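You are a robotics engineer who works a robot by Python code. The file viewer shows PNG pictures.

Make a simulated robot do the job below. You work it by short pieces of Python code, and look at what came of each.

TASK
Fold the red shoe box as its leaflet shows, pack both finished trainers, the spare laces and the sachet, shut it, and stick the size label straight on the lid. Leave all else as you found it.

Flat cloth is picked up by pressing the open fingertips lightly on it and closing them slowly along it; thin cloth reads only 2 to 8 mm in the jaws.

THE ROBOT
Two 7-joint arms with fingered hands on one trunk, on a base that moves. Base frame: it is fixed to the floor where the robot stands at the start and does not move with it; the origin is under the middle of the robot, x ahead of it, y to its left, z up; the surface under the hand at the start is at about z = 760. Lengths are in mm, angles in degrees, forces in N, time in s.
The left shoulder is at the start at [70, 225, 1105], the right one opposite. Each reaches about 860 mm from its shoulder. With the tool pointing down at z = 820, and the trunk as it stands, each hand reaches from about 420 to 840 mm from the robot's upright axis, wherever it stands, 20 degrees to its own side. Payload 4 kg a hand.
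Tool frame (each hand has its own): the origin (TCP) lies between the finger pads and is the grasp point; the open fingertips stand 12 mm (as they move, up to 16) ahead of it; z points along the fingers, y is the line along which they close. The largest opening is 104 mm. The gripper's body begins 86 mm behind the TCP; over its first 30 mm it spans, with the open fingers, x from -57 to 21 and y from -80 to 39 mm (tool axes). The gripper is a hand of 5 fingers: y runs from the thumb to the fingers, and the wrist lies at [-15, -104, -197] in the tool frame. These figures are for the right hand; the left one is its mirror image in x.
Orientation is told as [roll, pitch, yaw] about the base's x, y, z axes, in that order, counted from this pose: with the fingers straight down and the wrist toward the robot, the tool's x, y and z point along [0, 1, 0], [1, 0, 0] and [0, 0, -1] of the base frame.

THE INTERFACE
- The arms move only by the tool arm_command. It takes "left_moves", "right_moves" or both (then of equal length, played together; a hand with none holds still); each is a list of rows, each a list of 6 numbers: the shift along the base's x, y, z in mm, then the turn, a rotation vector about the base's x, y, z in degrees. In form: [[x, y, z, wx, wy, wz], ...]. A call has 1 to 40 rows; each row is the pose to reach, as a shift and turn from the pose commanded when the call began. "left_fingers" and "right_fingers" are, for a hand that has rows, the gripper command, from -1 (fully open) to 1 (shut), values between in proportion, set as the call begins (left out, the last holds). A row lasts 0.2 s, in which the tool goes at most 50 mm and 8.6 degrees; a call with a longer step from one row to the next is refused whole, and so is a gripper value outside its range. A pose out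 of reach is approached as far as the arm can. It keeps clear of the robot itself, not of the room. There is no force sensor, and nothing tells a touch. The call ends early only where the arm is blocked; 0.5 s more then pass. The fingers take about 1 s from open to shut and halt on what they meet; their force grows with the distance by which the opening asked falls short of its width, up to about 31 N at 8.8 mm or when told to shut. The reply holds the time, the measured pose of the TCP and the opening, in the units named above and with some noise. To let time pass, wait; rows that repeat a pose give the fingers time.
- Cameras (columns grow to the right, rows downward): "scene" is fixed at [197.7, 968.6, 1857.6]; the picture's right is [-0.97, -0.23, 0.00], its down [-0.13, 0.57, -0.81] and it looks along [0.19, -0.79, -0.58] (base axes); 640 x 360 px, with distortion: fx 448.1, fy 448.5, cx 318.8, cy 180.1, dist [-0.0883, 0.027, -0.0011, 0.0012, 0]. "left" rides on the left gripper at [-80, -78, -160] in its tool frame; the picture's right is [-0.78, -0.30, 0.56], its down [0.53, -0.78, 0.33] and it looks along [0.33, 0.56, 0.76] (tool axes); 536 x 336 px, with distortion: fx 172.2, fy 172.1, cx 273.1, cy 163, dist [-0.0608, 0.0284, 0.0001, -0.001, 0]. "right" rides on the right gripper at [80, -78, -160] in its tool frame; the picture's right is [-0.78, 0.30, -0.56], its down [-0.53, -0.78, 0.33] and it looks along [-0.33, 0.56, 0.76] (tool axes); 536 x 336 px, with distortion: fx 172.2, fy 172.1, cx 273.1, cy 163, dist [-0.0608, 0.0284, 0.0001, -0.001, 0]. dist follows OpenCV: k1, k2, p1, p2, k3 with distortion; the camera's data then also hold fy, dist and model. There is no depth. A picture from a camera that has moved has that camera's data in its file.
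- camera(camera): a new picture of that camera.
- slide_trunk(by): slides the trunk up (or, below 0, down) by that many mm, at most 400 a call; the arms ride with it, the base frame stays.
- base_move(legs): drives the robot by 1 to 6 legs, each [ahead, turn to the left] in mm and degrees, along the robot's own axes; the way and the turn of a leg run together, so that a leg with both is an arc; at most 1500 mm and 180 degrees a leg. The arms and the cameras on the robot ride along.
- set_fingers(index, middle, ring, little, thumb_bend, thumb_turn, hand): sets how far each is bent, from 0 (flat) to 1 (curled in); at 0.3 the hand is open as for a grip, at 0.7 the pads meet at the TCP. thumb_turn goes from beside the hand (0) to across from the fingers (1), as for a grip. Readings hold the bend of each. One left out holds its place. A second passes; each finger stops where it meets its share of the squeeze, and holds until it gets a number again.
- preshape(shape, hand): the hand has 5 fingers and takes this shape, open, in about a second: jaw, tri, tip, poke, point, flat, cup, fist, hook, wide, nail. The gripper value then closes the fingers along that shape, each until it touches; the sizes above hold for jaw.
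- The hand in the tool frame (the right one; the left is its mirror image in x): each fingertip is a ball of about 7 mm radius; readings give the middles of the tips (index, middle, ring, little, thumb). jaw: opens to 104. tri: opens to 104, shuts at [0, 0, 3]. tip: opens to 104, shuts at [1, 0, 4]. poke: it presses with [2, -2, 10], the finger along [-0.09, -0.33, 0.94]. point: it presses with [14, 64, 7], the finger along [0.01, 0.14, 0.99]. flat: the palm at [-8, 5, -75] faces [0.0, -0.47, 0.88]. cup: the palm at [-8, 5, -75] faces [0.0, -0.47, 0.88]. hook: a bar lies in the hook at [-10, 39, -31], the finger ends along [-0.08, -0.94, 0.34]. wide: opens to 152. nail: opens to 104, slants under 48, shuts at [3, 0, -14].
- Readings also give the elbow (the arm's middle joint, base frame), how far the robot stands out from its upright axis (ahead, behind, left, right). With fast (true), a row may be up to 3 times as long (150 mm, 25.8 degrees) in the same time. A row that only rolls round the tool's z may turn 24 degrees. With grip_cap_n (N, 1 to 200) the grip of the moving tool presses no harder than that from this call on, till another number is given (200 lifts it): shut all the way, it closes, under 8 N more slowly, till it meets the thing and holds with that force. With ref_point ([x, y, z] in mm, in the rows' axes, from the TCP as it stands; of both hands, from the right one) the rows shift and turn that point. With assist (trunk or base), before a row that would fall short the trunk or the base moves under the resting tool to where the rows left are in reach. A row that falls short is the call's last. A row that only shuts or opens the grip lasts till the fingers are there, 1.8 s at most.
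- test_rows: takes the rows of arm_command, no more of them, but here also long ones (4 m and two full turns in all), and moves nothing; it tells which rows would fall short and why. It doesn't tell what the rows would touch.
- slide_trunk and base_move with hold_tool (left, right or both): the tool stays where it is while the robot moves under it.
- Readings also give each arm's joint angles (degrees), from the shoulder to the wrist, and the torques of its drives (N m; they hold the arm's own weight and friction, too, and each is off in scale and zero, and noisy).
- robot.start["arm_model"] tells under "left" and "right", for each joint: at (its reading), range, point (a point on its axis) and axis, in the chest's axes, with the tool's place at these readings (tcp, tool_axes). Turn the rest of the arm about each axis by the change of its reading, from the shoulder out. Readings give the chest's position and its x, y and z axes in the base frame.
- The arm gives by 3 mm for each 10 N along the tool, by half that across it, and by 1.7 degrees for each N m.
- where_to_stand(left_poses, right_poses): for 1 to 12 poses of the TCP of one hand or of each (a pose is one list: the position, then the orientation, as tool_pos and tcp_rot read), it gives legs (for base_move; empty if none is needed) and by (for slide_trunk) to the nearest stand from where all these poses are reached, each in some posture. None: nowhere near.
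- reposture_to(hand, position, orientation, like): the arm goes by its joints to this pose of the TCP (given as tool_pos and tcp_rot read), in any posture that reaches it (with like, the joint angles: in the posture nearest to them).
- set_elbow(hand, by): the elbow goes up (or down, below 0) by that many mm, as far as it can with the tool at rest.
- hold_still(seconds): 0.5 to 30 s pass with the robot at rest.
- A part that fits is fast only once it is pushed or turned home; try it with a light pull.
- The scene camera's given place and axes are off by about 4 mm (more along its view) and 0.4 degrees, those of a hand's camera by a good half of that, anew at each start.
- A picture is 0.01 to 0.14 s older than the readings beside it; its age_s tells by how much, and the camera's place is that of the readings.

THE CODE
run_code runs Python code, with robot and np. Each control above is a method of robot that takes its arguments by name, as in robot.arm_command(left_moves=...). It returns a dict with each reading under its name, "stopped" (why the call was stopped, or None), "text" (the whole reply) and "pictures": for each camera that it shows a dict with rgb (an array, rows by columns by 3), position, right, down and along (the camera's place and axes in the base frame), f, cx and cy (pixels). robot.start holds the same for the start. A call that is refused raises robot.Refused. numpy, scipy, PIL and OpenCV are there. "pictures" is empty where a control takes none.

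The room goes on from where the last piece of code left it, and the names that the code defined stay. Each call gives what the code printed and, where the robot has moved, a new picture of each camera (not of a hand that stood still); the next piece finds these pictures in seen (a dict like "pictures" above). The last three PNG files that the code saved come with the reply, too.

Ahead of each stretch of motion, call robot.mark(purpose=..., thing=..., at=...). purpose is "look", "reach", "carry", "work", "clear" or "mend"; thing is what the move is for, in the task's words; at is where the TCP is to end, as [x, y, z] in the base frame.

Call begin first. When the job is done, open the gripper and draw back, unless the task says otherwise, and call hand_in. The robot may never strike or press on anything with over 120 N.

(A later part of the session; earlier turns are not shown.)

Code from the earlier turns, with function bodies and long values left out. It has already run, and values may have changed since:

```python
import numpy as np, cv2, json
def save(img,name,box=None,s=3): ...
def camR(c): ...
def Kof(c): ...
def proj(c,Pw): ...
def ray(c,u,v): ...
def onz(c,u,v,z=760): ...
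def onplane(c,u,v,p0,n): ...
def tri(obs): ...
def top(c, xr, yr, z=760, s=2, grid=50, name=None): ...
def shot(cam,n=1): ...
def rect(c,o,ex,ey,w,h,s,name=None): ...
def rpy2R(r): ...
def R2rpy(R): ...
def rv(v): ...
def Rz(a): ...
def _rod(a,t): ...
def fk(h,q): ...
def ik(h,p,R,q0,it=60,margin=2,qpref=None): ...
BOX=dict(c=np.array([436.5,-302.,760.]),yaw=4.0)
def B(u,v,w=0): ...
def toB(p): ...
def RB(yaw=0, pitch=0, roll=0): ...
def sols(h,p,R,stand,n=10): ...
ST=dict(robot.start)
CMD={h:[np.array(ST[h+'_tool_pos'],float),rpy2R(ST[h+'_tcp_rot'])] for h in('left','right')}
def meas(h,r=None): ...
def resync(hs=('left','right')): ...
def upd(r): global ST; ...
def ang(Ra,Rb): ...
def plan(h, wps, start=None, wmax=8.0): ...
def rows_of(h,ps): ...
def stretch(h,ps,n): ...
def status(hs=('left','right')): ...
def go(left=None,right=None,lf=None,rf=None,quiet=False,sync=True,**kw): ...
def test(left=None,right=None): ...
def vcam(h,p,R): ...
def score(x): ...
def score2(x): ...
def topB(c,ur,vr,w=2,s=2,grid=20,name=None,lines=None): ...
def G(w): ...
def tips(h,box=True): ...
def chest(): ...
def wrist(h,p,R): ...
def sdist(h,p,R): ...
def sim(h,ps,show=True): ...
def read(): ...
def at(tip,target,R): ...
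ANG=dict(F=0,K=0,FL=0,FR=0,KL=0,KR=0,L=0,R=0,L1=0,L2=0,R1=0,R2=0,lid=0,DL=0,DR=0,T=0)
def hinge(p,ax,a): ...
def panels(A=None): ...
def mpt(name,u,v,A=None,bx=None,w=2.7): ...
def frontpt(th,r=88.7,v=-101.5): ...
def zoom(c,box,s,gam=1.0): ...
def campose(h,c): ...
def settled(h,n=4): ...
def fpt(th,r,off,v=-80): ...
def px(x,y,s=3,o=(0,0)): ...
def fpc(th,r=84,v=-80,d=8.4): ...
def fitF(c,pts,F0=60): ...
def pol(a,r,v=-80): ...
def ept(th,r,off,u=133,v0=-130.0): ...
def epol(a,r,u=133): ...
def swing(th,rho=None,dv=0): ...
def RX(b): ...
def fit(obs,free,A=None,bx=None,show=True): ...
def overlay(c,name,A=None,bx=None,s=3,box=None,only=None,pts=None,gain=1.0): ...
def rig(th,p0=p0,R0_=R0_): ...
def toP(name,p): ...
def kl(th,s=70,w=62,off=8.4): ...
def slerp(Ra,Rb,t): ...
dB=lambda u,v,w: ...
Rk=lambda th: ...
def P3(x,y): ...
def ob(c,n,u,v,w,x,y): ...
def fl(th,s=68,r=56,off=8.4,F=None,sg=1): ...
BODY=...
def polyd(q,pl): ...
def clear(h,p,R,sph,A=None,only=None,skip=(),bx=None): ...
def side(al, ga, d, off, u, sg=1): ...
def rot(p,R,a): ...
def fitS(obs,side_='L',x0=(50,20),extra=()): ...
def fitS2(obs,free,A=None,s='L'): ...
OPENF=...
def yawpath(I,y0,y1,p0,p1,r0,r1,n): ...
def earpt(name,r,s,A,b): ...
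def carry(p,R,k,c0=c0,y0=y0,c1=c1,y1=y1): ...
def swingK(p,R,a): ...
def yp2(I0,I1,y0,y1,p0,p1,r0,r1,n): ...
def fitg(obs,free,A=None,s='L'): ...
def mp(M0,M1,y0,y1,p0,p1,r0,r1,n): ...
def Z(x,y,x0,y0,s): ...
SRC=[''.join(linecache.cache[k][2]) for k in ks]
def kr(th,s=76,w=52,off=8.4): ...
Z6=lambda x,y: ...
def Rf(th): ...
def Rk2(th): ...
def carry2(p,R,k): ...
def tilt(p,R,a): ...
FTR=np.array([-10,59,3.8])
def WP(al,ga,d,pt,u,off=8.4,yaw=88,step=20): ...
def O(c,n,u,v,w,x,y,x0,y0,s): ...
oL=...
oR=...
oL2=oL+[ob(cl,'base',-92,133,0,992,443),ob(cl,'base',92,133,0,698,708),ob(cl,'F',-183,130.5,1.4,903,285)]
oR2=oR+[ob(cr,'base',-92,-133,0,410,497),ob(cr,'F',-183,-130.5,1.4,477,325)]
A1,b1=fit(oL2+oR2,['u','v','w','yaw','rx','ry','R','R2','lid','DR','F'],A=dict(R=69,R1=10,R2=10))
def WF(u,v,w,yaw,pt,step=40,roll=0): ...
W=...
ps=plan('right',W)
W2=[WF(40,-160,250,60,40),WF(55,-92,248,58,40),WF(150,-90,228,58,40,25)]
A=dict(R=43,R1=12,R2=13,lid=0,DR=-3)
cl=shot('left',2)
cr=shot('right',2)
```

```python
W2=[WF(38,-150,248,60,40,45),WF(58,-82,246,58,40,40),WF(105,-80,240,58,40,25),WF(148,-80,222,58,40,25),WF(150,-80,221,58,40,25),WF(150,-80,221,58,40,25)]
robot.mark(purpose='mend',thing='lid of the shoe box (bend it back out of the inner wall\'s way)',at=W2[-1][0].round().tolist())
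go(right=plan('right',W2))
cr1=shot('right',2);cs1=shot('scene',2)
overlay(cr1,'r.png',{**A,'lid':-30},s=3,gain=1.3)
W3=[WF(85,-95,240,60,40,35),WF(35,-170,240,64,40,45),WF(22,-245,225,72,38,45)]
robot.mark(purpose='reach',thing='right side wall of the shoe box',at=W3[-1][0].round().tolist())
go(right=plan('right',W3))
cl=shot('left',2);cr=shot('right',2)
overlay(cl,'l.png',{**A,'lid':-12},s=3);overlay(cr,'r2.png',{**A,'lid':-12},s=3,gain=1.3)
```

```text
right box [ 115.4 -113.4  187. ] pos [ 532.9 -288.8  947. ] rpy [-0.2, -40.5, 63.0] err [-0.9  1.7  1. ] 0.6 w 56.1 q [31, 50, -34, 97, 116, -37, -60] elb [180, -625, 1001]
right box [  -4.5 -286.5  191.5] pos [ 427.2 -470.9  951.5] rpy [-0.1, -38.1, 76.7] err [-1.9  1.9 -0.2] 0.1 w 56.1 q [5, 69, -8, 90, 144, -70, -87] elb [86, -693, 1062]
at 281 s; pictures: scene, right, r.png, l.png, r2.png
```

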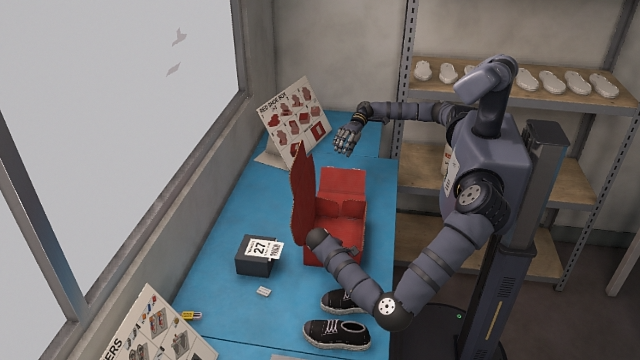

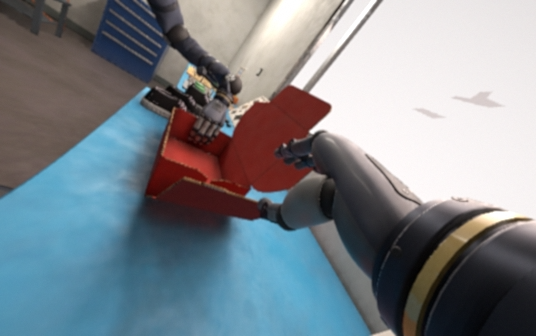

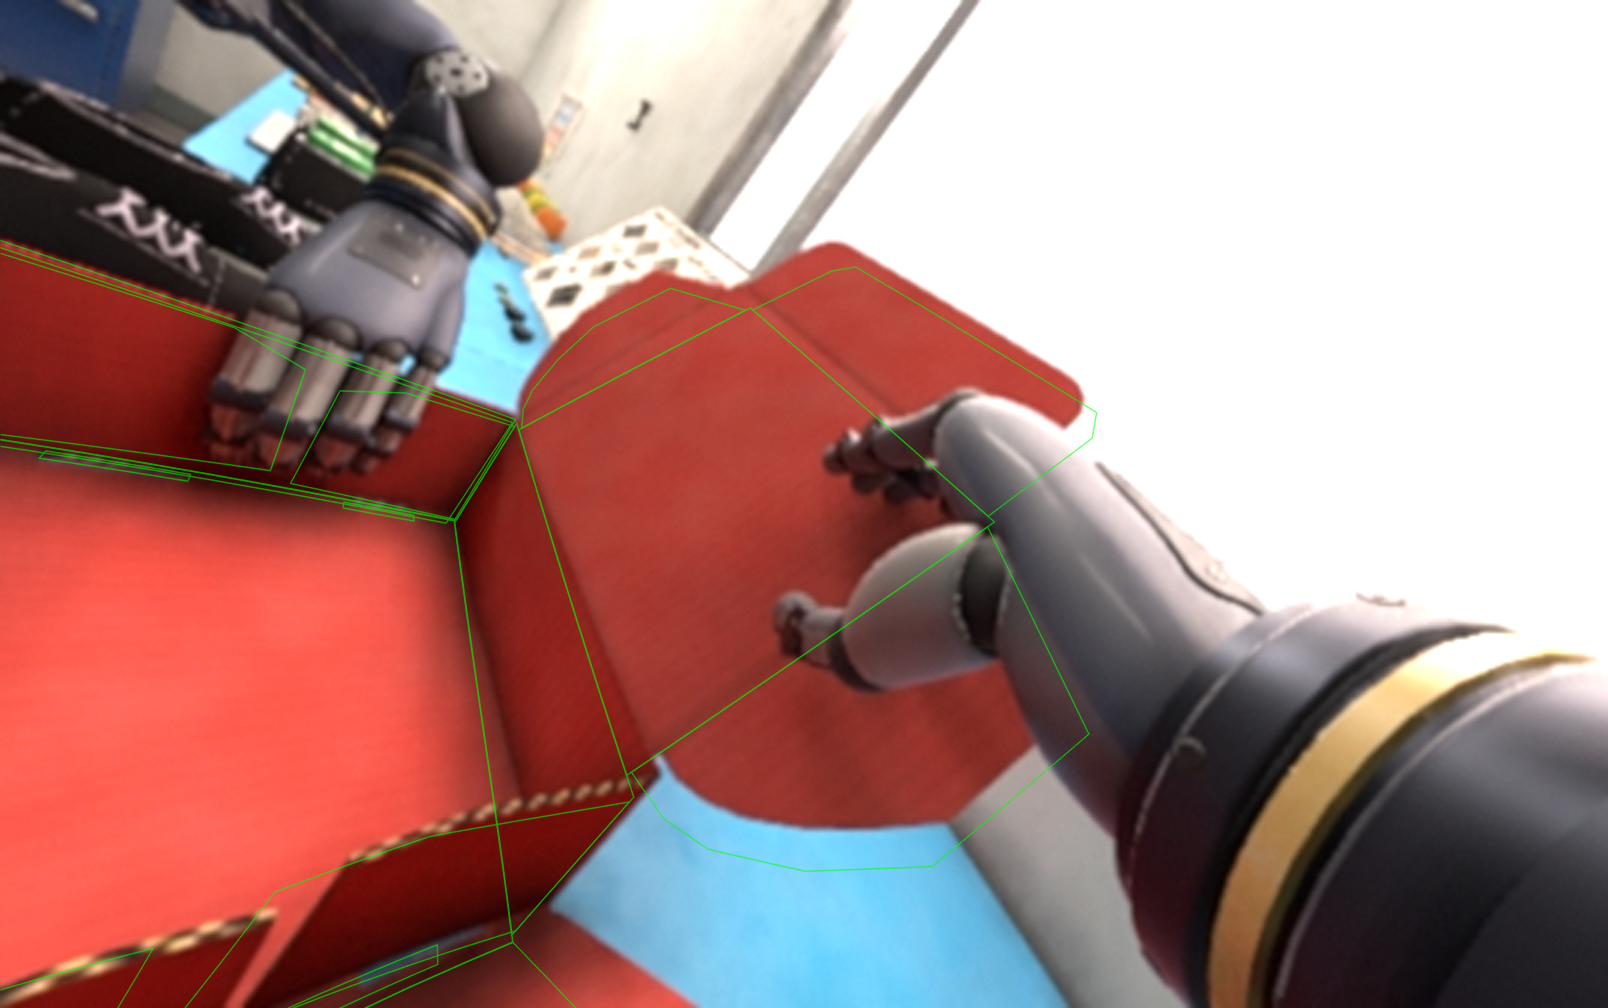

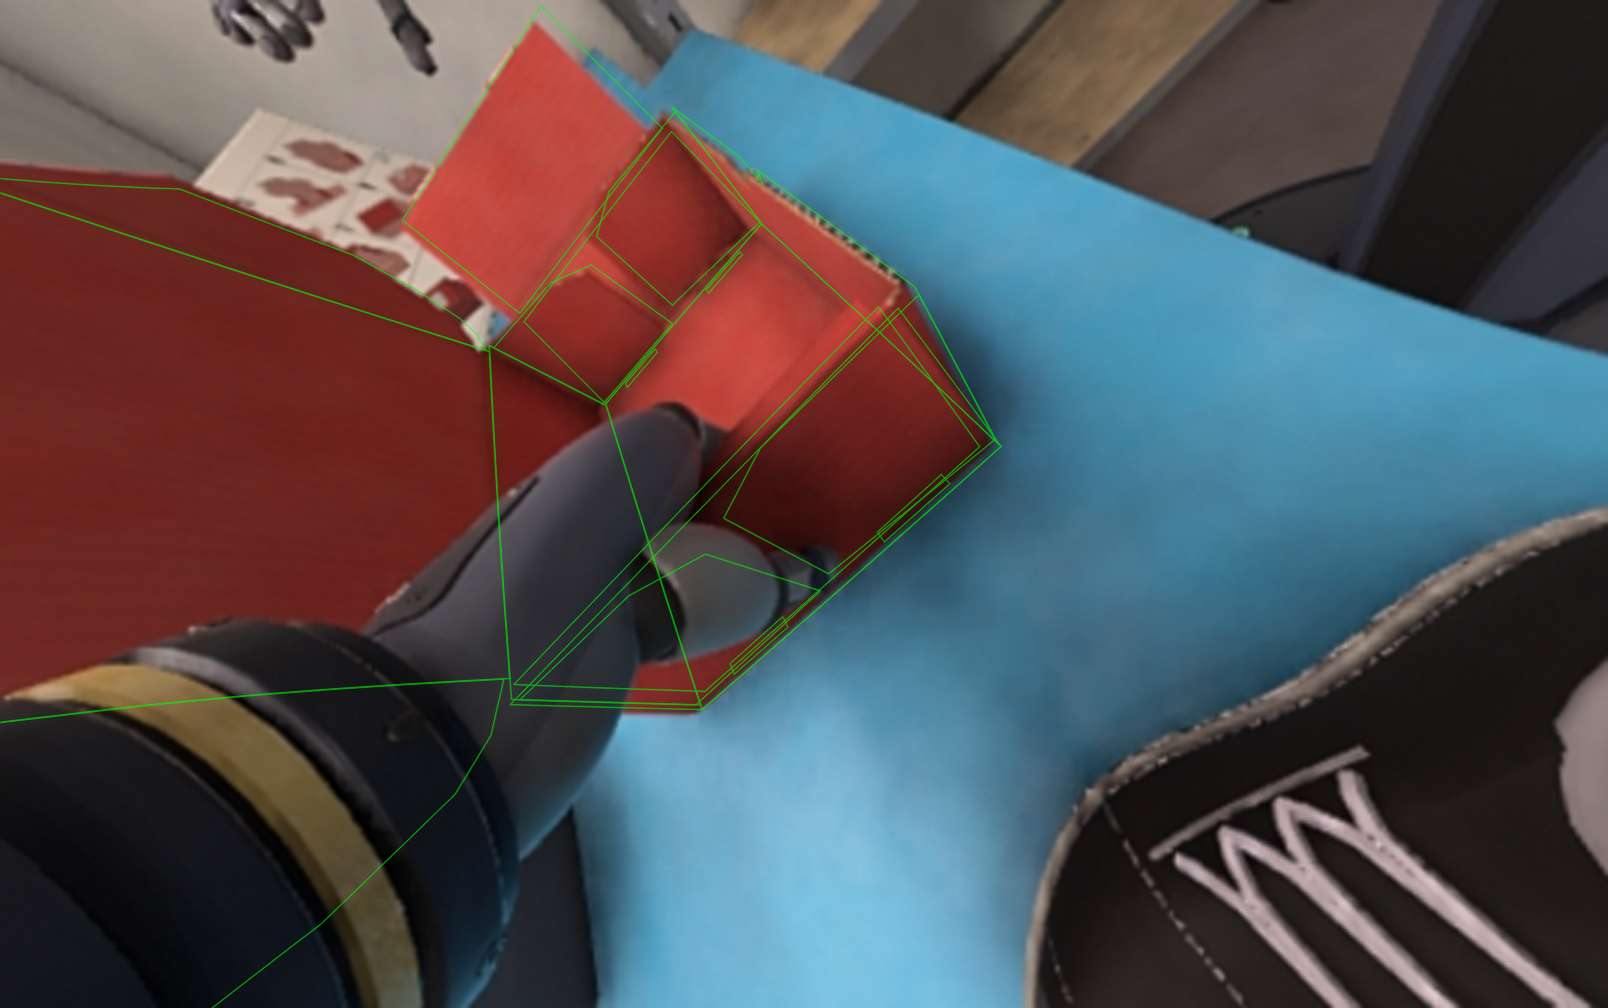

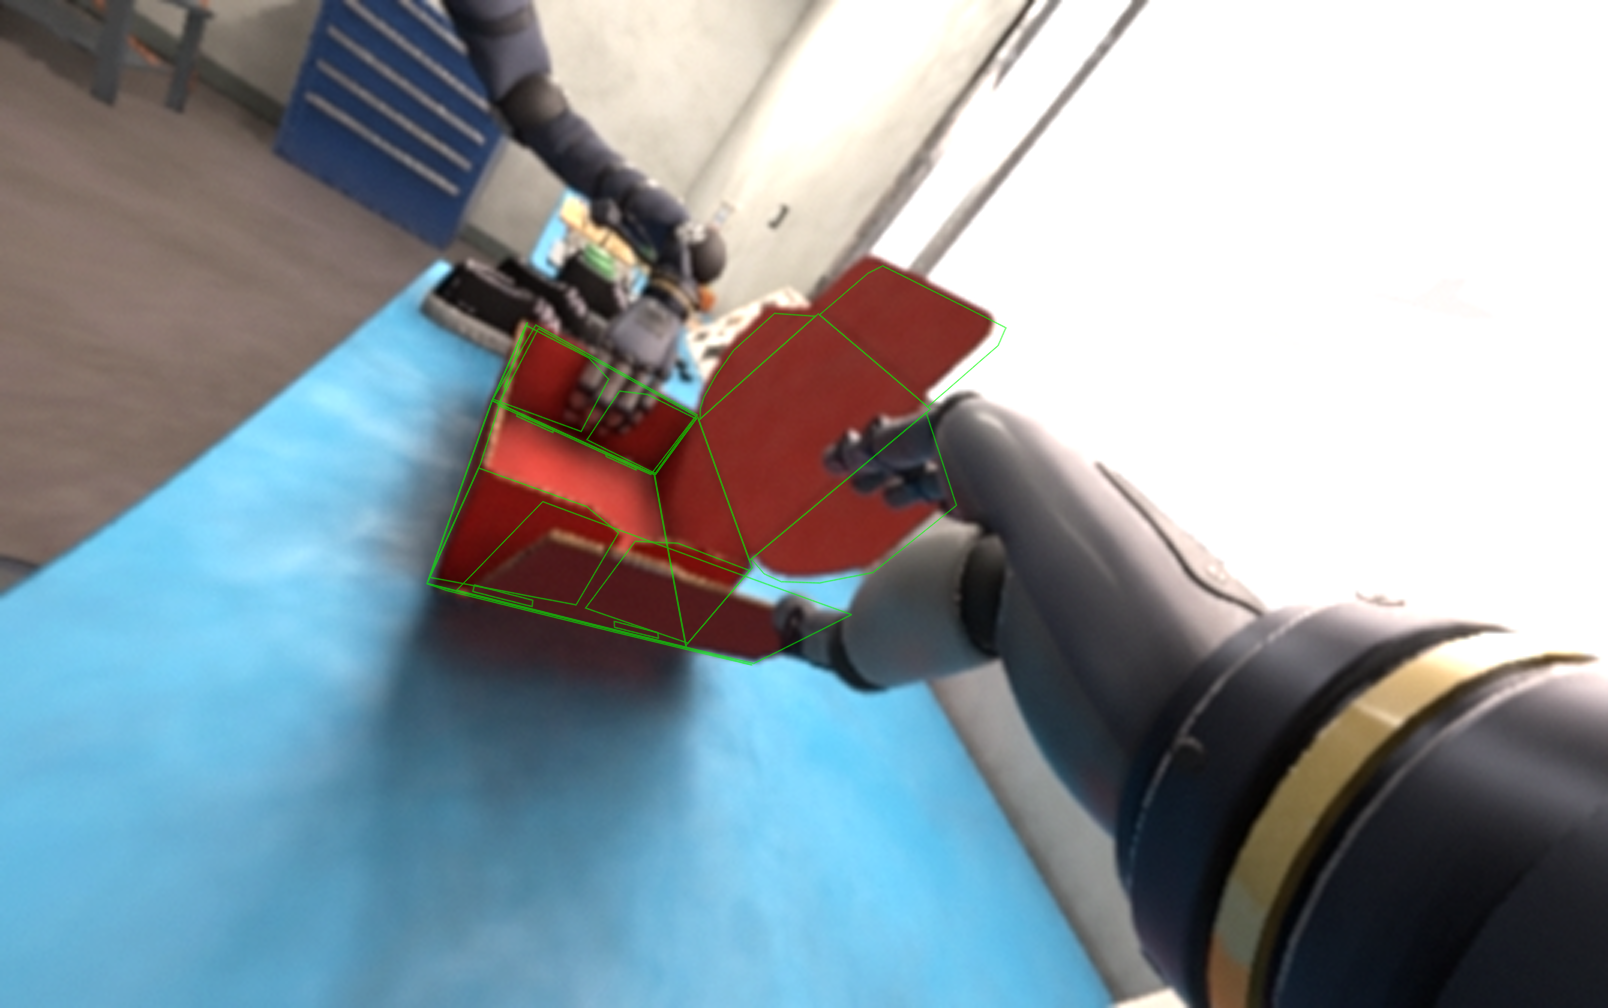

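```python
BOX['c']=B(1.5,0,0);BOX['yaw']=BOX['yaw']+0.6;ANG.update(lid=-10,DR=-2)
U=14
W=[WF(U+2,-272,172,80,36,45),WF(U,-266,120,86,35,40),WP(42,25,57,35,U,yaw=86,step=25)]+[WP(al,ga,d,pt,U,yaw=86,step=22) for al,ga,d,pt in [(52,33,57,35),(64,39,57,35),(76,45,57,34),(85,52,56,32),(90,63,55,29),(90,76,54,26),(90,90,54,22)]]
ps=plan('right',W);o=sim('right',ps)
if max(a[1] for a in o)<2 and min(a[3][1] for a in o)>-715:
    robot.mark(purpose='work',thing='right side wall of the shoe box',at=W[-1][0].round().tolist())
    go(right=ps)
    cl=shot('left',2);cr=shot('right',2)
    A=dict(R=90,R1=45,R2=45)
    overlay(cl,'l.png',A,s=5,box=(90,0,350,200));overlay(cr,'r.png',A,s=3,gain=1.5);print(tips('right'));status(['left'])
```

```text
(513, 0, [13, 65, -14, 81, 140, -79, -90], [106, -680, 1046])
(558, 0, [23, 58, -21, 66, 133, -91, -98], [143, -655, 1021])
(565, 0, [25, 54, -24, 63, 130, -93, -100], [155, -641, 1008])
(545, 0, [23, 54, -24, 71, 130, -88, -97], [147, -643, 1005])
(521, 0, [22, 55, -24, 78, 130, -83, -92], [143, -644, 1005])
(499, 0, [22, 54, -25, 85, 128, -77, -87], [144, -641, 1001])
(482, 0, [22, 53, -27, 90, 125, -73, -83], [147, -636, 996])
(467, 0, [24, 51, -31, 94, 118, -68, -78], [156, -629, 992])
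(459, 0, [27, 51, -35, 96, 111, -66, -73], [164, -627, 995])
(459, 0, [27, 51, -35, 96, 111, -66, -73], [164, -627, 995])
right box [   1.6 -131.7   86.9] pos [ 423.8 -315.9  846.9] rpy [-0.1, -22.4, 91.4] err [ 1.5 -1.7 -0.6] 0.5 w 57.0 q [26, 50, -34, 96, 110, -67, -73] elb [164, -626, 989]
[[  -1.   -76.7  106.4]
 [  16.2  -77.1  106.6]
 [  32.6  -78.2  108.4]
 [  47.7  -88.6  125.9]
 [   0.5 -142.8   79.1]]
left box [-11.7 146.1  31. ] pos [385.6 -40.4 791. ] rpy [0.2, -0.2, -96.3] err [-0.2 -0.8  3. ] 0.4 w 15.2 q [44, 39, -61, 98, 86, -69, -57] elb [180, 271, 992]
at 285 s; pictures: scene, right, l.png, r.png
```

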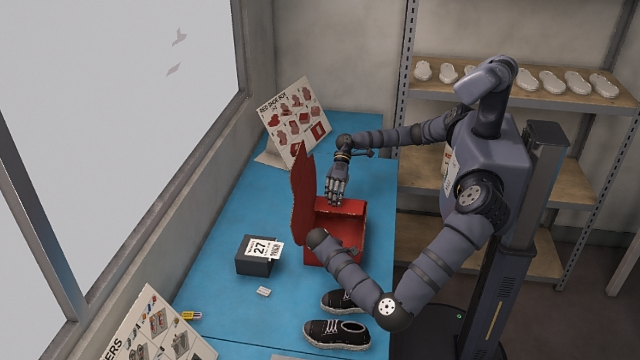

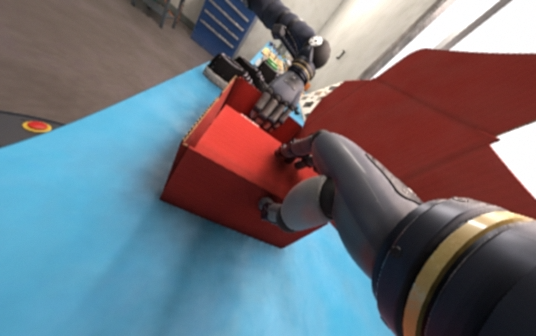

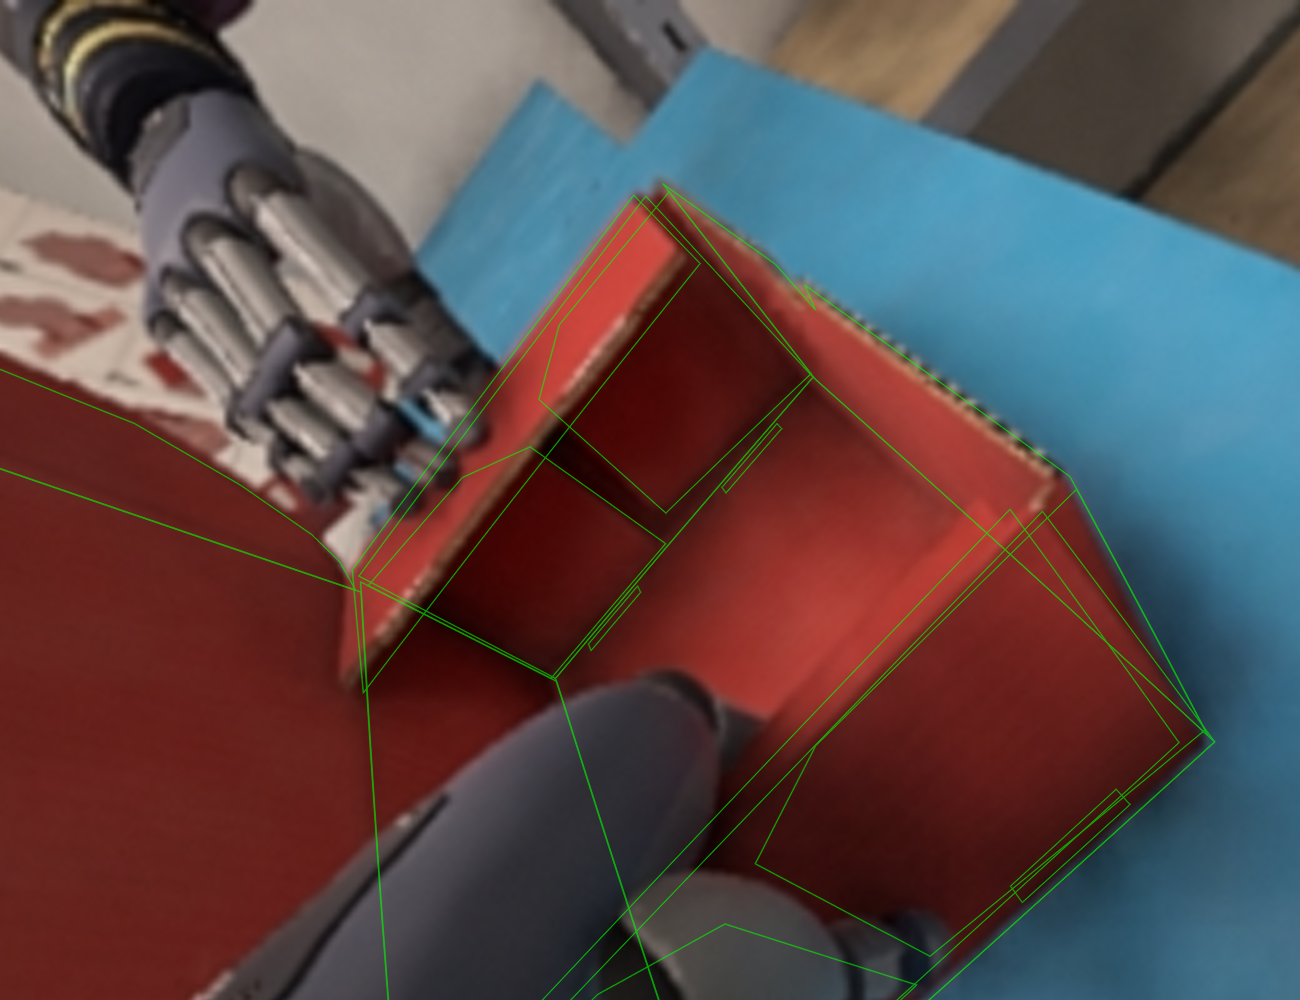

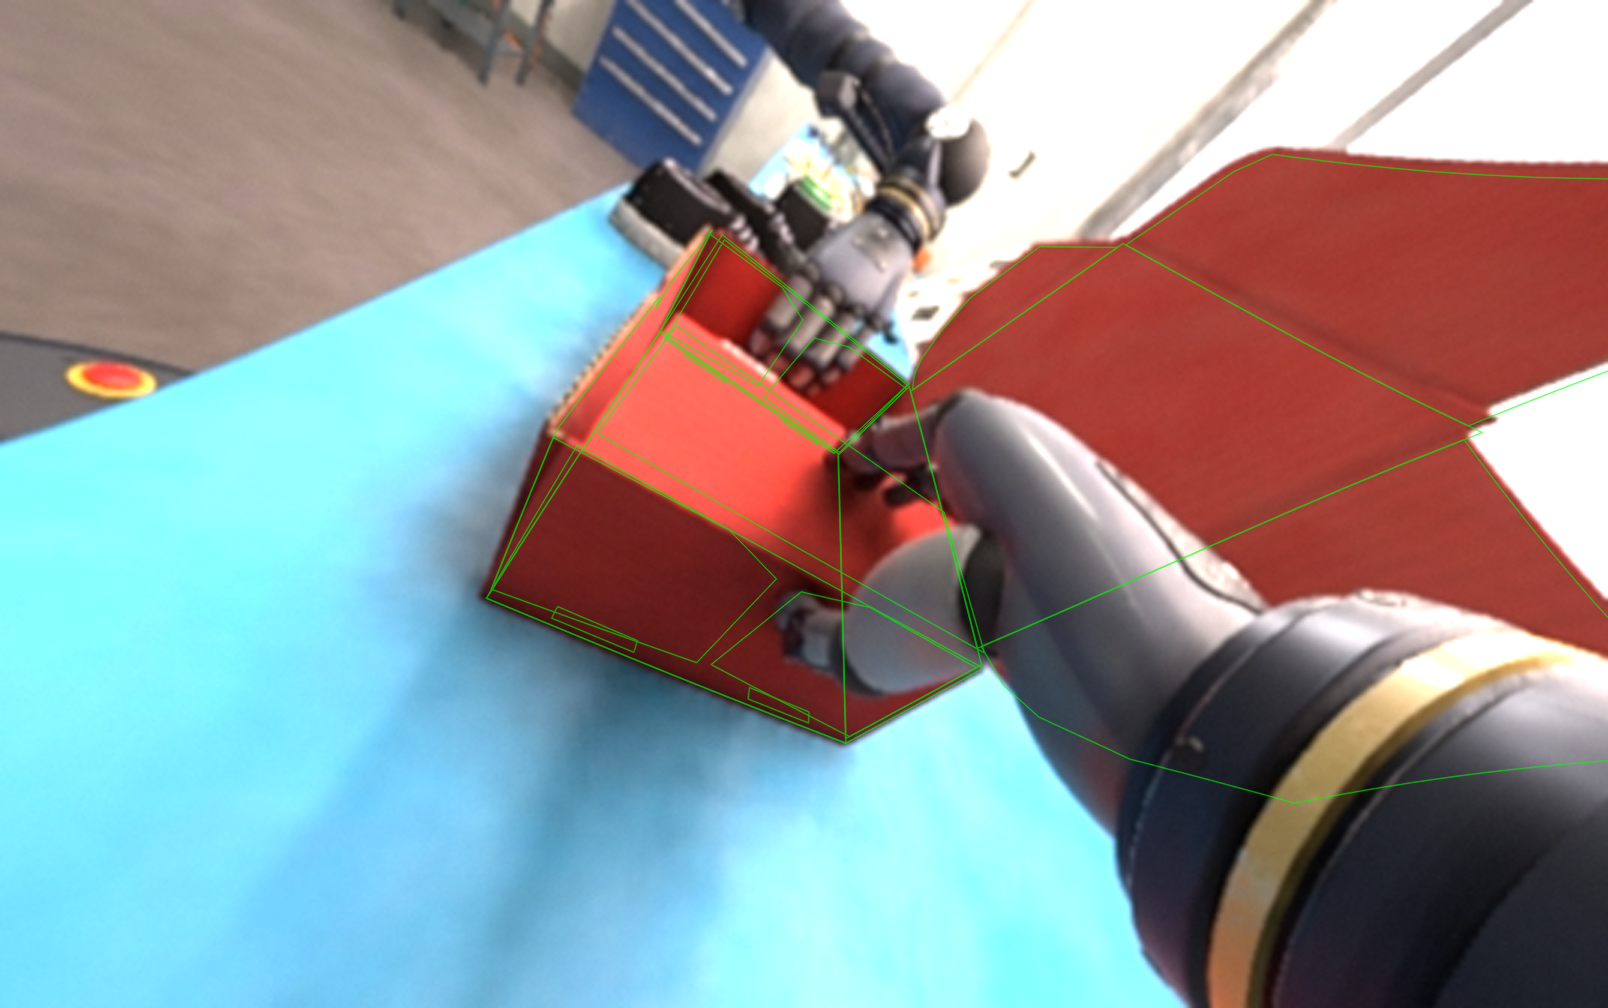

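```python
W=[WP(al,ga,d,pt,U,yaw=yw,step=12) for al,ga,d,pt,yw in [(90,103,55,19,87),(90,114,58,16,88),(90,124,62,13,89)]]
for p,R,_ in W: print(toB(p).round(1),toB(p+np.array(ST['right_fingertips'])@R.T)[[1,4]].round(0).tolist())
robot.mark(purpose='work',thing='right inner wall of the shoe box',at=W[-1][0].round().tolist())
go(right=plan('right',W))
cl=shot('left',2);cr=shot('right',2)
A=dict(R=90,R1=62,R2=62)
overlay(cl,'l.png',A,s=5,box=(90,0,350,200));overlay(cr,'r.png',A,s=3,gain=1.5);print(tips('right'));status(['left'])
```

```text
[   1.  -129.2   77.3] [[15.0, -73.0, 94.0], [0.0, -141.0, 70.0]]
[   2.  -128.9   68.1] [[15.0, -72.0, 81.0], [1.0, -141.0, 62.0]]
[   3.  -129.8   58.9] [[15.0, -72.0, 69.0], [2.0, -142.0, 53.0]]
right box [   4.  -128.4   60.5] pos [ 425.9 -312.4  820.5] rpy [-0.1, -13.2, 94.6] err [1.  1.3 1.6] 0.5 w 59.9 q [31, 48, -40, 94, 101, -70, -70] elb [183, -611, 991]
[[  -2.3  -70.3   71.6]
 [  15.1  -70.    71.5]
 [  31.9  -70.5   72.9]
 [  47.6  -77.2   91.6]
 [   3.2 -142.4   52. ]]
left box [-11.7 149.5  31.6] pos [385.3 -37.  791.6] rpy [0.2, -0.2, -96.3] err [-0.2  2.6  3.6] 0.4 w 15.2 q [44, 39, -61, 98, 86, -69, -57] elb [181, 273, 993]
at 286 s; pictures: scene, right, l.png, r.png
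```

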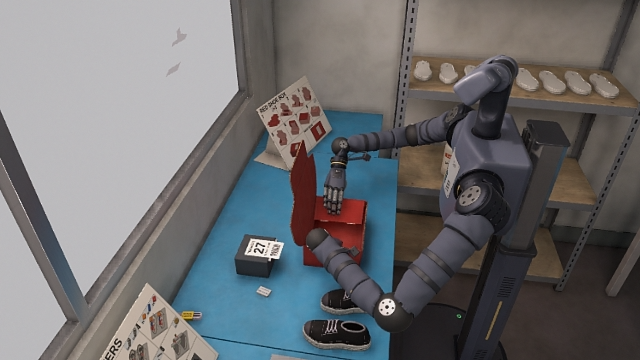

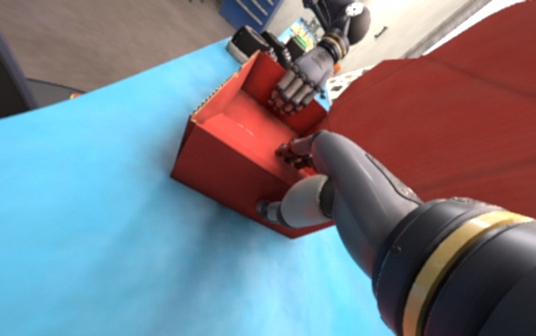

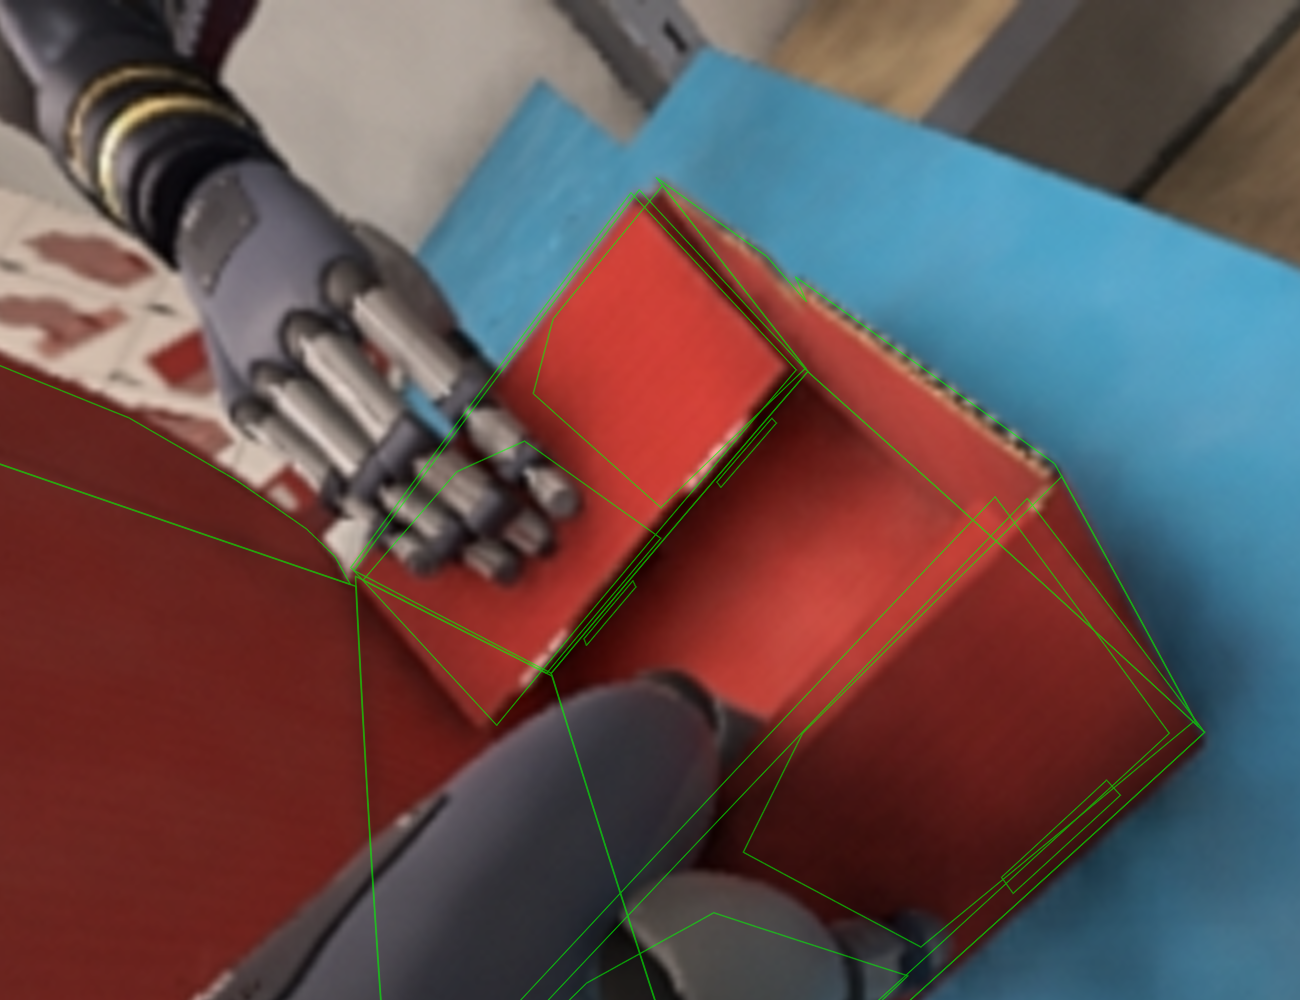

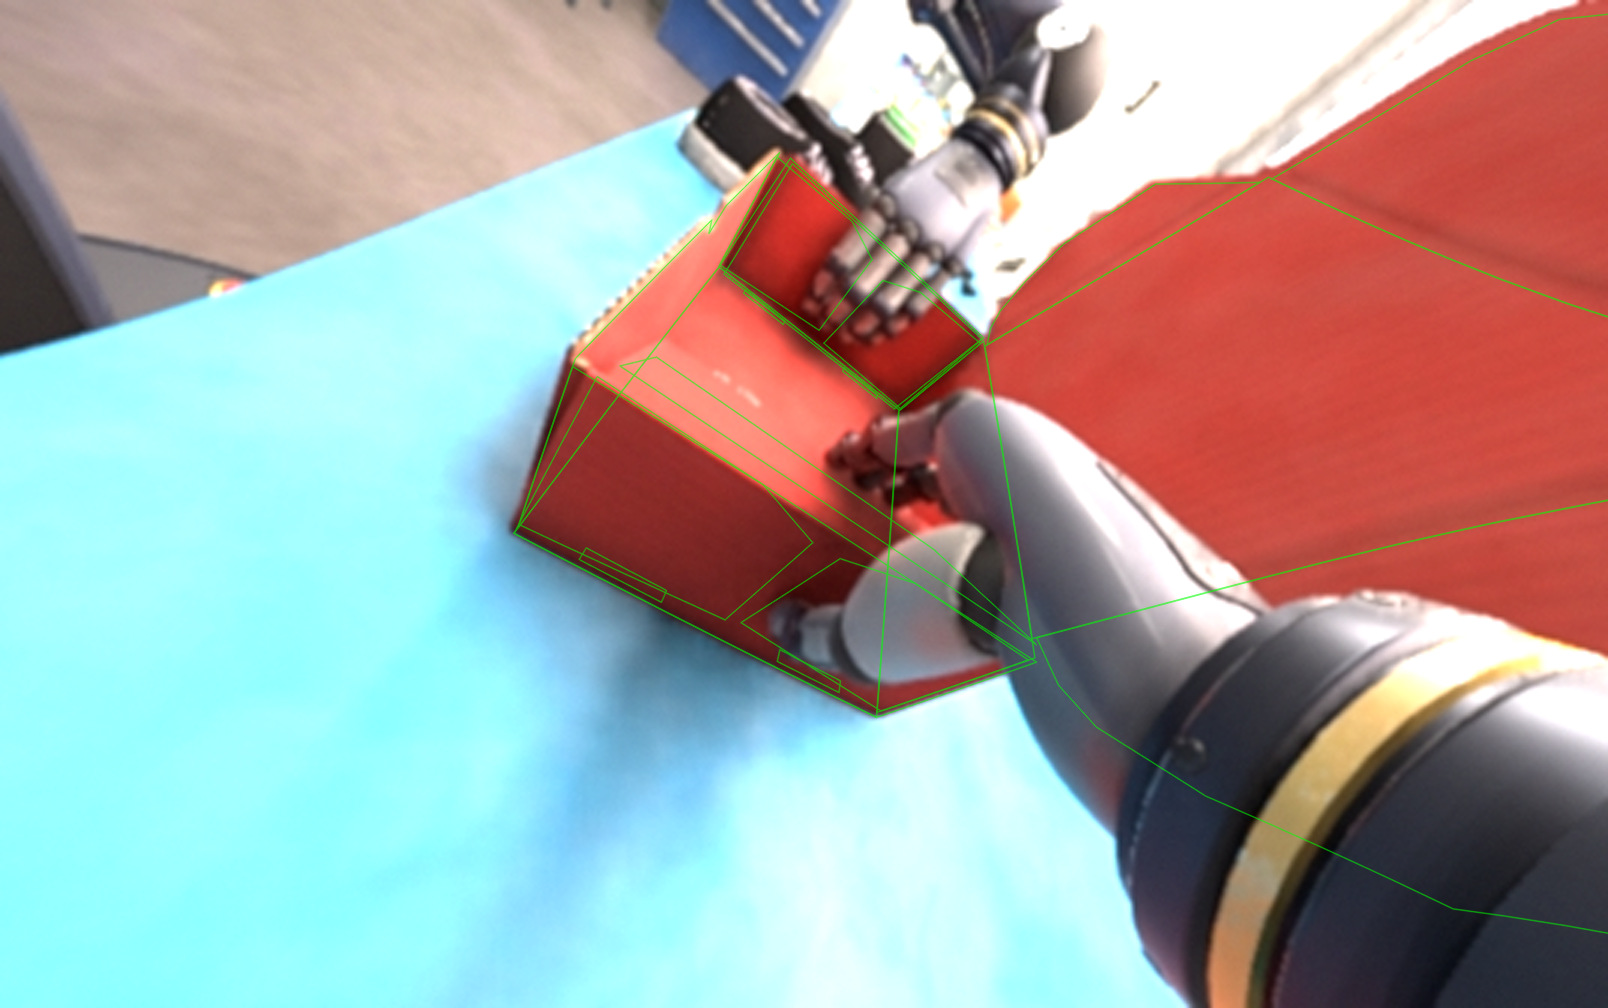

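```python
W=[(B(4,-131,50),RB(90,8,0),10)]
robot.mark(purpose='work',thing='right inner wall of the shoe box',at=B(4,-133,34).round().tolist())
go(right=plan('right',W));print(tips('right'))
W=[(B(4,-132,44),RB(90,3,0),5),(B(4,-133,36),RB(90,0,0),3),(B(4,-133,36),RB(90,0,0),3)]
go(right=plan('right',W),rf=1,grip_cap_n=30)
cl=shot('left',2);cr=shot('right',2)
A=dict(R=90,R1=90,R2=90)
overlay(cl,'l.png',A,s=5,box=(90,0,350,200));overlay(cr,'r.png',A,s=3,gain=1.5);print(tips('right'));status(['left'])
```

```text
right box [   4.3 -131.2   51. ] pos [ 426.5 -315.1  811. ] rpy [-0.3, -8.3, 95.0] err [ 0.3 -0.2  1. ] 0.5 w 57.3 q [33, 48, -42, 95, 96, -70, -67] elb [189, -610, 991]
[[  -1.2  -72.2   56.4]
 [  15.8  -71.5   55.9]
 [  31.9  -72.2   58.4]
 [  47.6  -77.2   77.7]
 [   5.1 -144.1   46.6]]
right box [   3.9 -134.    36.9] pos [ 426.3 -318.   796.9] rpy [-0.2, -0.1, 95.2] err [-0.1 -1.   0.9] 0.2 w 59.9 q [36, 47, -48, 96, 88, -71, -61] elb [200, -606, 993]
[[  -2.   -84.7   32. ]
 [  14.4  -80.    31.4]
 [  31.1  -81.2   36.6]
 [  46.6  -83.2   53. ]
 [   2.4 -141.8   36.7]]
left box [-11.6 149.4  31.6] pos [385.4 -37.1 791.6] rpy [0.2, -0.2, -96.3] err [-0.1  2.5  3.6] 0.4 w 15.2 q [44, 39, -61, 98, 86, -69, -57] elb [178, 272, 995]
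at 289 s; pictures: scene, right, l.png, r.png
```

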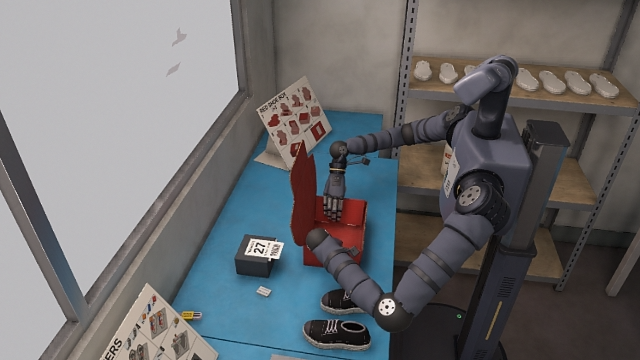

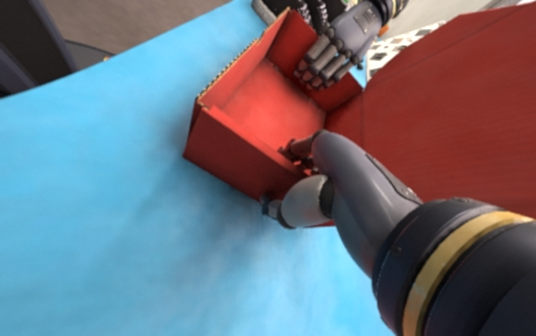

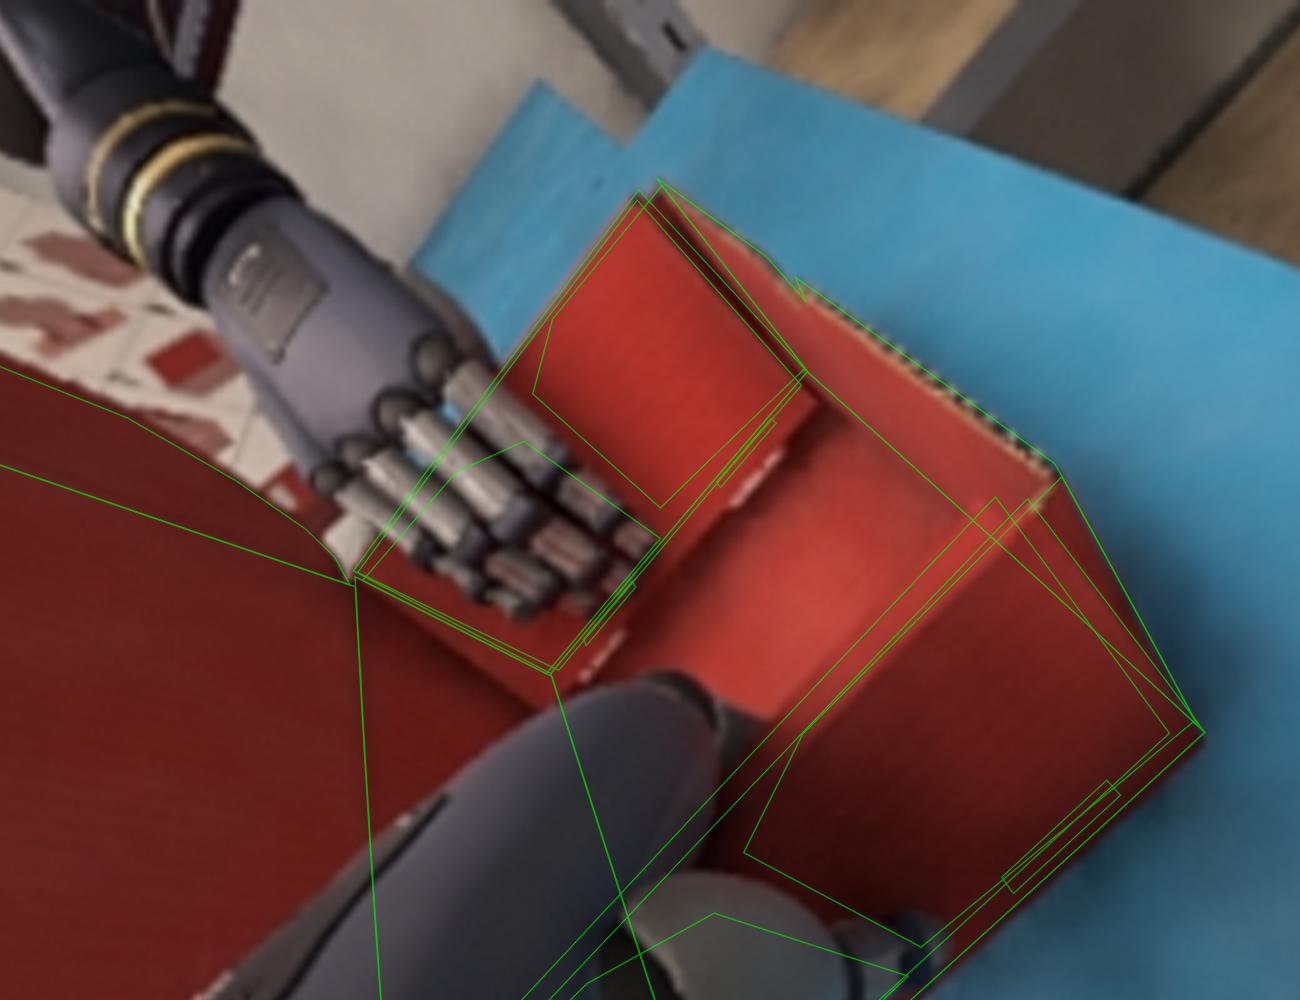

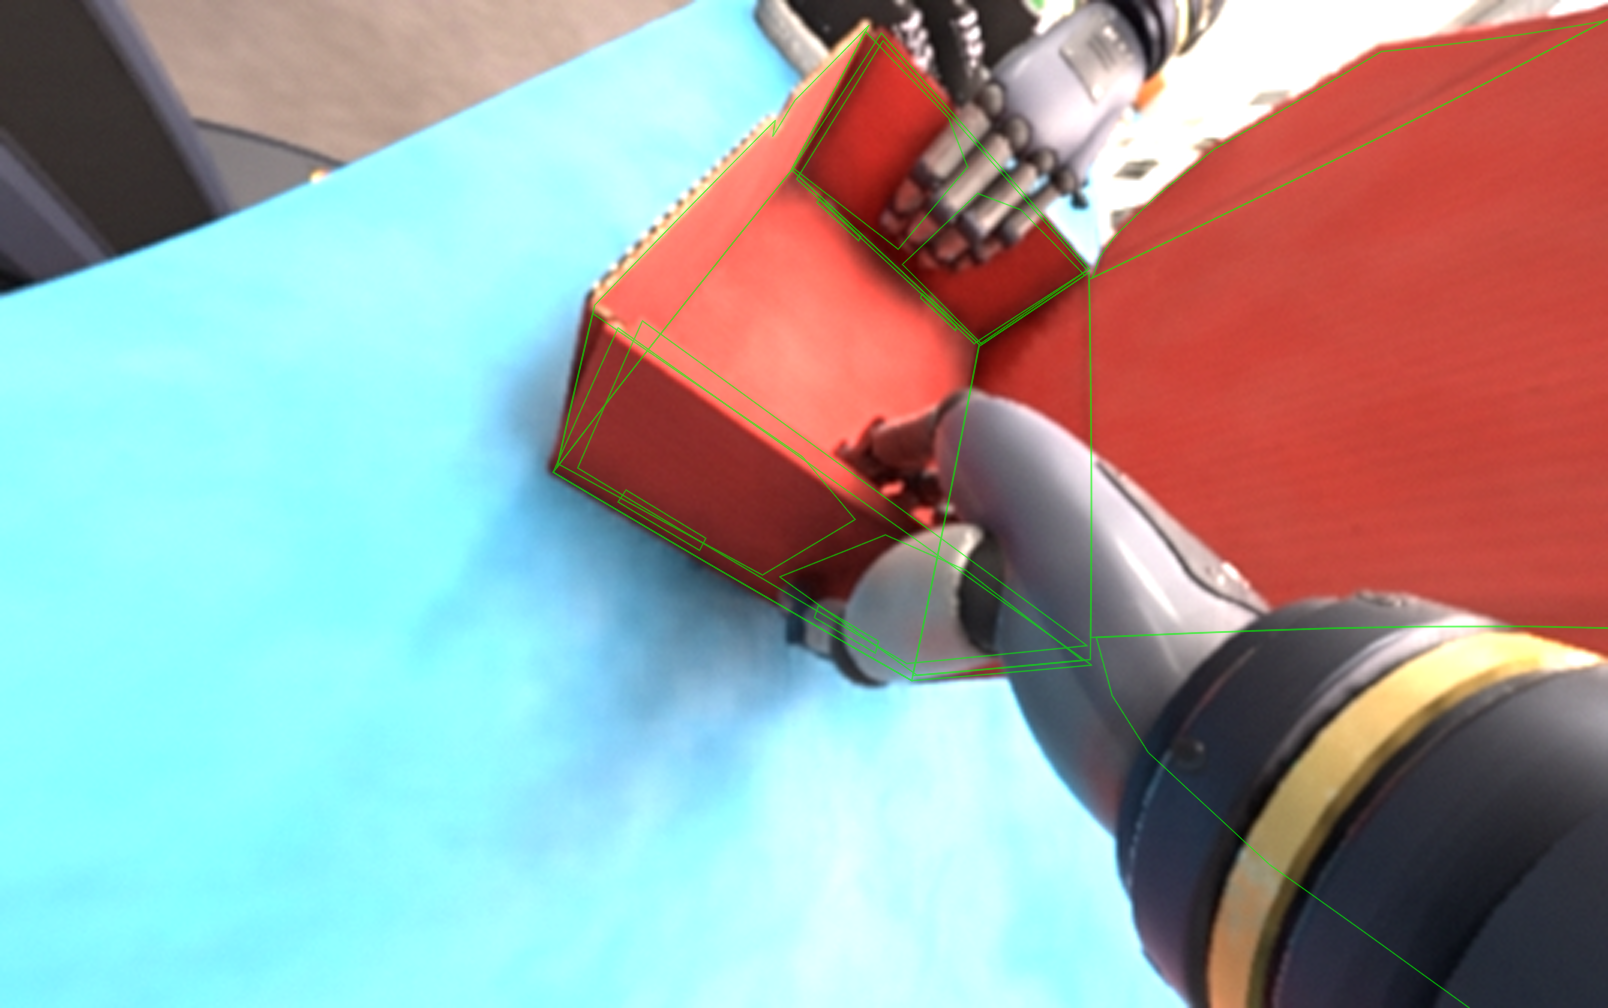

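```python
print(len(SRC))
import linecache
cells=[(k,''.join(v[2])) for k,v in linecache.cache.items() if len(v)==4 and 'grip_cap_n=30' in ''.join(v[2]) and len(v[2])<80]
for k,s in cells[:6]: print(k);print(s[:1500]);print('-----')
print(ST['text'][:1500])
```

```text
142
code139
robot.mark(purpose='work',thing='left inner wall of the red shoe box',at=(CMD['left'][0]+dB(0,6,-9)).round().tolist())
go(plan('left',[(CMD['left'][0]+dB(0,6,-9),None,3)]),lf=1,quiet=True);print(ST['left_gripper_width'],ST['left_fingertips'])
go([tuple(CMD['left'])],lf=1,grip_cap_n=30)
print(ST['left_bend'],tips('left'),ST['left_fingertips']);print(ST['text'][:100],[l for l in ST['text'].split('\n') if 'click' in l or 'sound' in l])
cL=shot('left',3);cR=shot('right',3)
A1={'L':90,'L1':90,'L2':90,'F':86}
overlay(cL,'/tmp/l.png',A1,gain=1.3);overlay(cR,'/tmp/r.png',A1,gain=1.5)

-----
code178
W=[(B(4,-131,50),RB(90,8,0),10)]
robot.mark(purpose='work',thing='right inner wall of the shoe box',at=B(4,-133,34).round().tolist())
go(right=plan('right',W));print(tips('right'))
W=[(B(4,-132,44),RB(90,3,0),5),(B(4,-133,36),RB(90,0,0),3),(B(4,-133,36),RB(90,0,0),3)]
go(right=plan('right',W),rf=1,grip_cap_n=30)
cl=shot('left',2);cr=shot('right',2)
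A=dict(R=90,R1=90,R2=90)
overlay(cl,'l.png',A,s=5,box=(90,0,350,200));overlay(cr,'r.png',A,s=3,gain=1.5);print(tips('right'));status(['left'])

-----
code179
print(len(SRC))
import linecache
cells=[(k,''.join(v[2])) for k,v in linecache.cache.items() if len(v)==4 and 'grip_cap_n=30' in ''.join(v[2]) and len(v[2])<80]
for k,s in cells[:6]: print(k);print(s[:1500]);print('-----')
print(ST['text'][:1500])

-----
time_s: 288.7
left_tool_pos: [385.4, -37.1, 791.6]
left_tcp_rot: [0.2, -0.2, -96.3]
left_gripper_width: 15.2
left_shape: jaw
left_bend: [0.54, 0.55, 0.54, 0.55, 0.7, 1.0]
left_fingertips: [[-6.4, 29.1, 2.7], [11.1, 27.7, 2.2], [28.2, 29.3, -0.2], [41.7, 28.7, -12.5], [-1.2, 9.5, -0.4]]
left_joint angles: [43.8, 39.3, -60.6, 97.5, 86.3, -68.6, -57.3]
left_joint torques: [11.08, 1.56, 5.0, 2.94, 0.57, 0.74, -0.17]
left_elbow: [178.5, 271.7, 994.7]
right_tool_pos: [426.3, -318.0, 796.9]
right_tcp_rot: [-0.2, -0.1, 95.2]
right_gripper_width: 59.9
right_shape: jaw
right_bend: [0.36, 0.34, 0.35, 0.37, 0.68, 1.0]
right_fingertips: [[5.9, 49.3, 5.0], [-10.5, 54.0, 5.6], [-27.3, 52.8, 0.5], [-42.8, 50.8, -15.9], [1.5, -7.8, 0.2]]
right_joint angles: [36.3, 46.8, -47.6, 96.1, 88.3, -71.1, -60.9]
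right_joint torques: [10.55, 3.71, 7.07, 3.49, 0.88, 0.43, 0.02]
right_elbow: [200.3, -606.3, 993.1]
right joints allow a turn about the tool's z of: [160.0, -140.0]
trunk travel left (down, up): [-675.0, 265.0]
robot x, y, heading: [-55.1, -167.9, 4.1]
stands out: [534.0, 270.0, 500.0, 536.0]
chest position: [-52.3, -167.6, 1180.1]
chest axes: [[0.9975, 0.0709, 0.0006], [-0.0709, 0.9975, 0.0], [-0.0006, -0.0001, 1.0]]
at 289 s; pictures: none, as the robot has not moved
```

```python
p=B(4,-139,30)
robot.mark(purpose='work',thing='right inner wall of the shoe box',at=p.round().tolist())
go(right=plan('right',[(p,None,3)]),rf=1);print(ST['right_bend'],tips('right'))
if ST['right_gripper_width']>20:
    go(right=[tuple(CMD['right'])],rf=1,grip_cap_n=30);print(ST['right_bend'],tips('right'))
cl=shot('left',2);cr=shot('right',2)
overlay(cl,'l.png',A,s=5,box=(90,0,350,200));overlay(cr,'r.png',A,s=3,gain=1.5);status(['left'])
```

```text
right box [   4.  -141.5   29.8] pos [ 427.1 -325.4  789.8] rpy [-0.3, 0.1, 95.4] err [-0.  -2.5 -0.2] 0.4 w 54.7 q [36, 47, -48, 95, 88, -71, -62] elb [200, -609, 998]
[0.41, 0.37, 0.39, 0.37, 0.74, 1.0] [[  -2.7  -98.8   23.3]
 [  14.7  -92.    25. ]
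 [  31.6  -94.    30.2]
 [  46.5  -90.5   45.8]
 [   3.  -141.9   32.4]]
right box [   5.8 -143.1   28.4] pos [ 429.  -326.9  788.4] rpy [-0.3, 0.2, 95.3] err [ 1.8 -4.1 -1.6] 0.4 w 41.1 q [36, 47, -48, 95, 88, -71, -62] elb [200, -609, 998]
[0.46, 0.43, 0.44, 0.41, 0.76, 1.0] [[  -0.4 -105.3   22.8]
 [  17.3 -101.3   24.5]
 [  33.3 -101.2   28.4]
 [  48.8  -96.3   42.5]
 [   4.3 -141.4   29.2]]
left box [-11.6 149.7  31.5] pos [385.4 -36.8 791.5] rpy [0.2, -0.1, -96.3] err [-0.1  2.8  3.5] 0.4 w 15.2 q [44, 39, -60, 98, 86, -69, -57] elb [182, 270, 997]
at 291 s; pictures: scene, right, l.png, r.png
```

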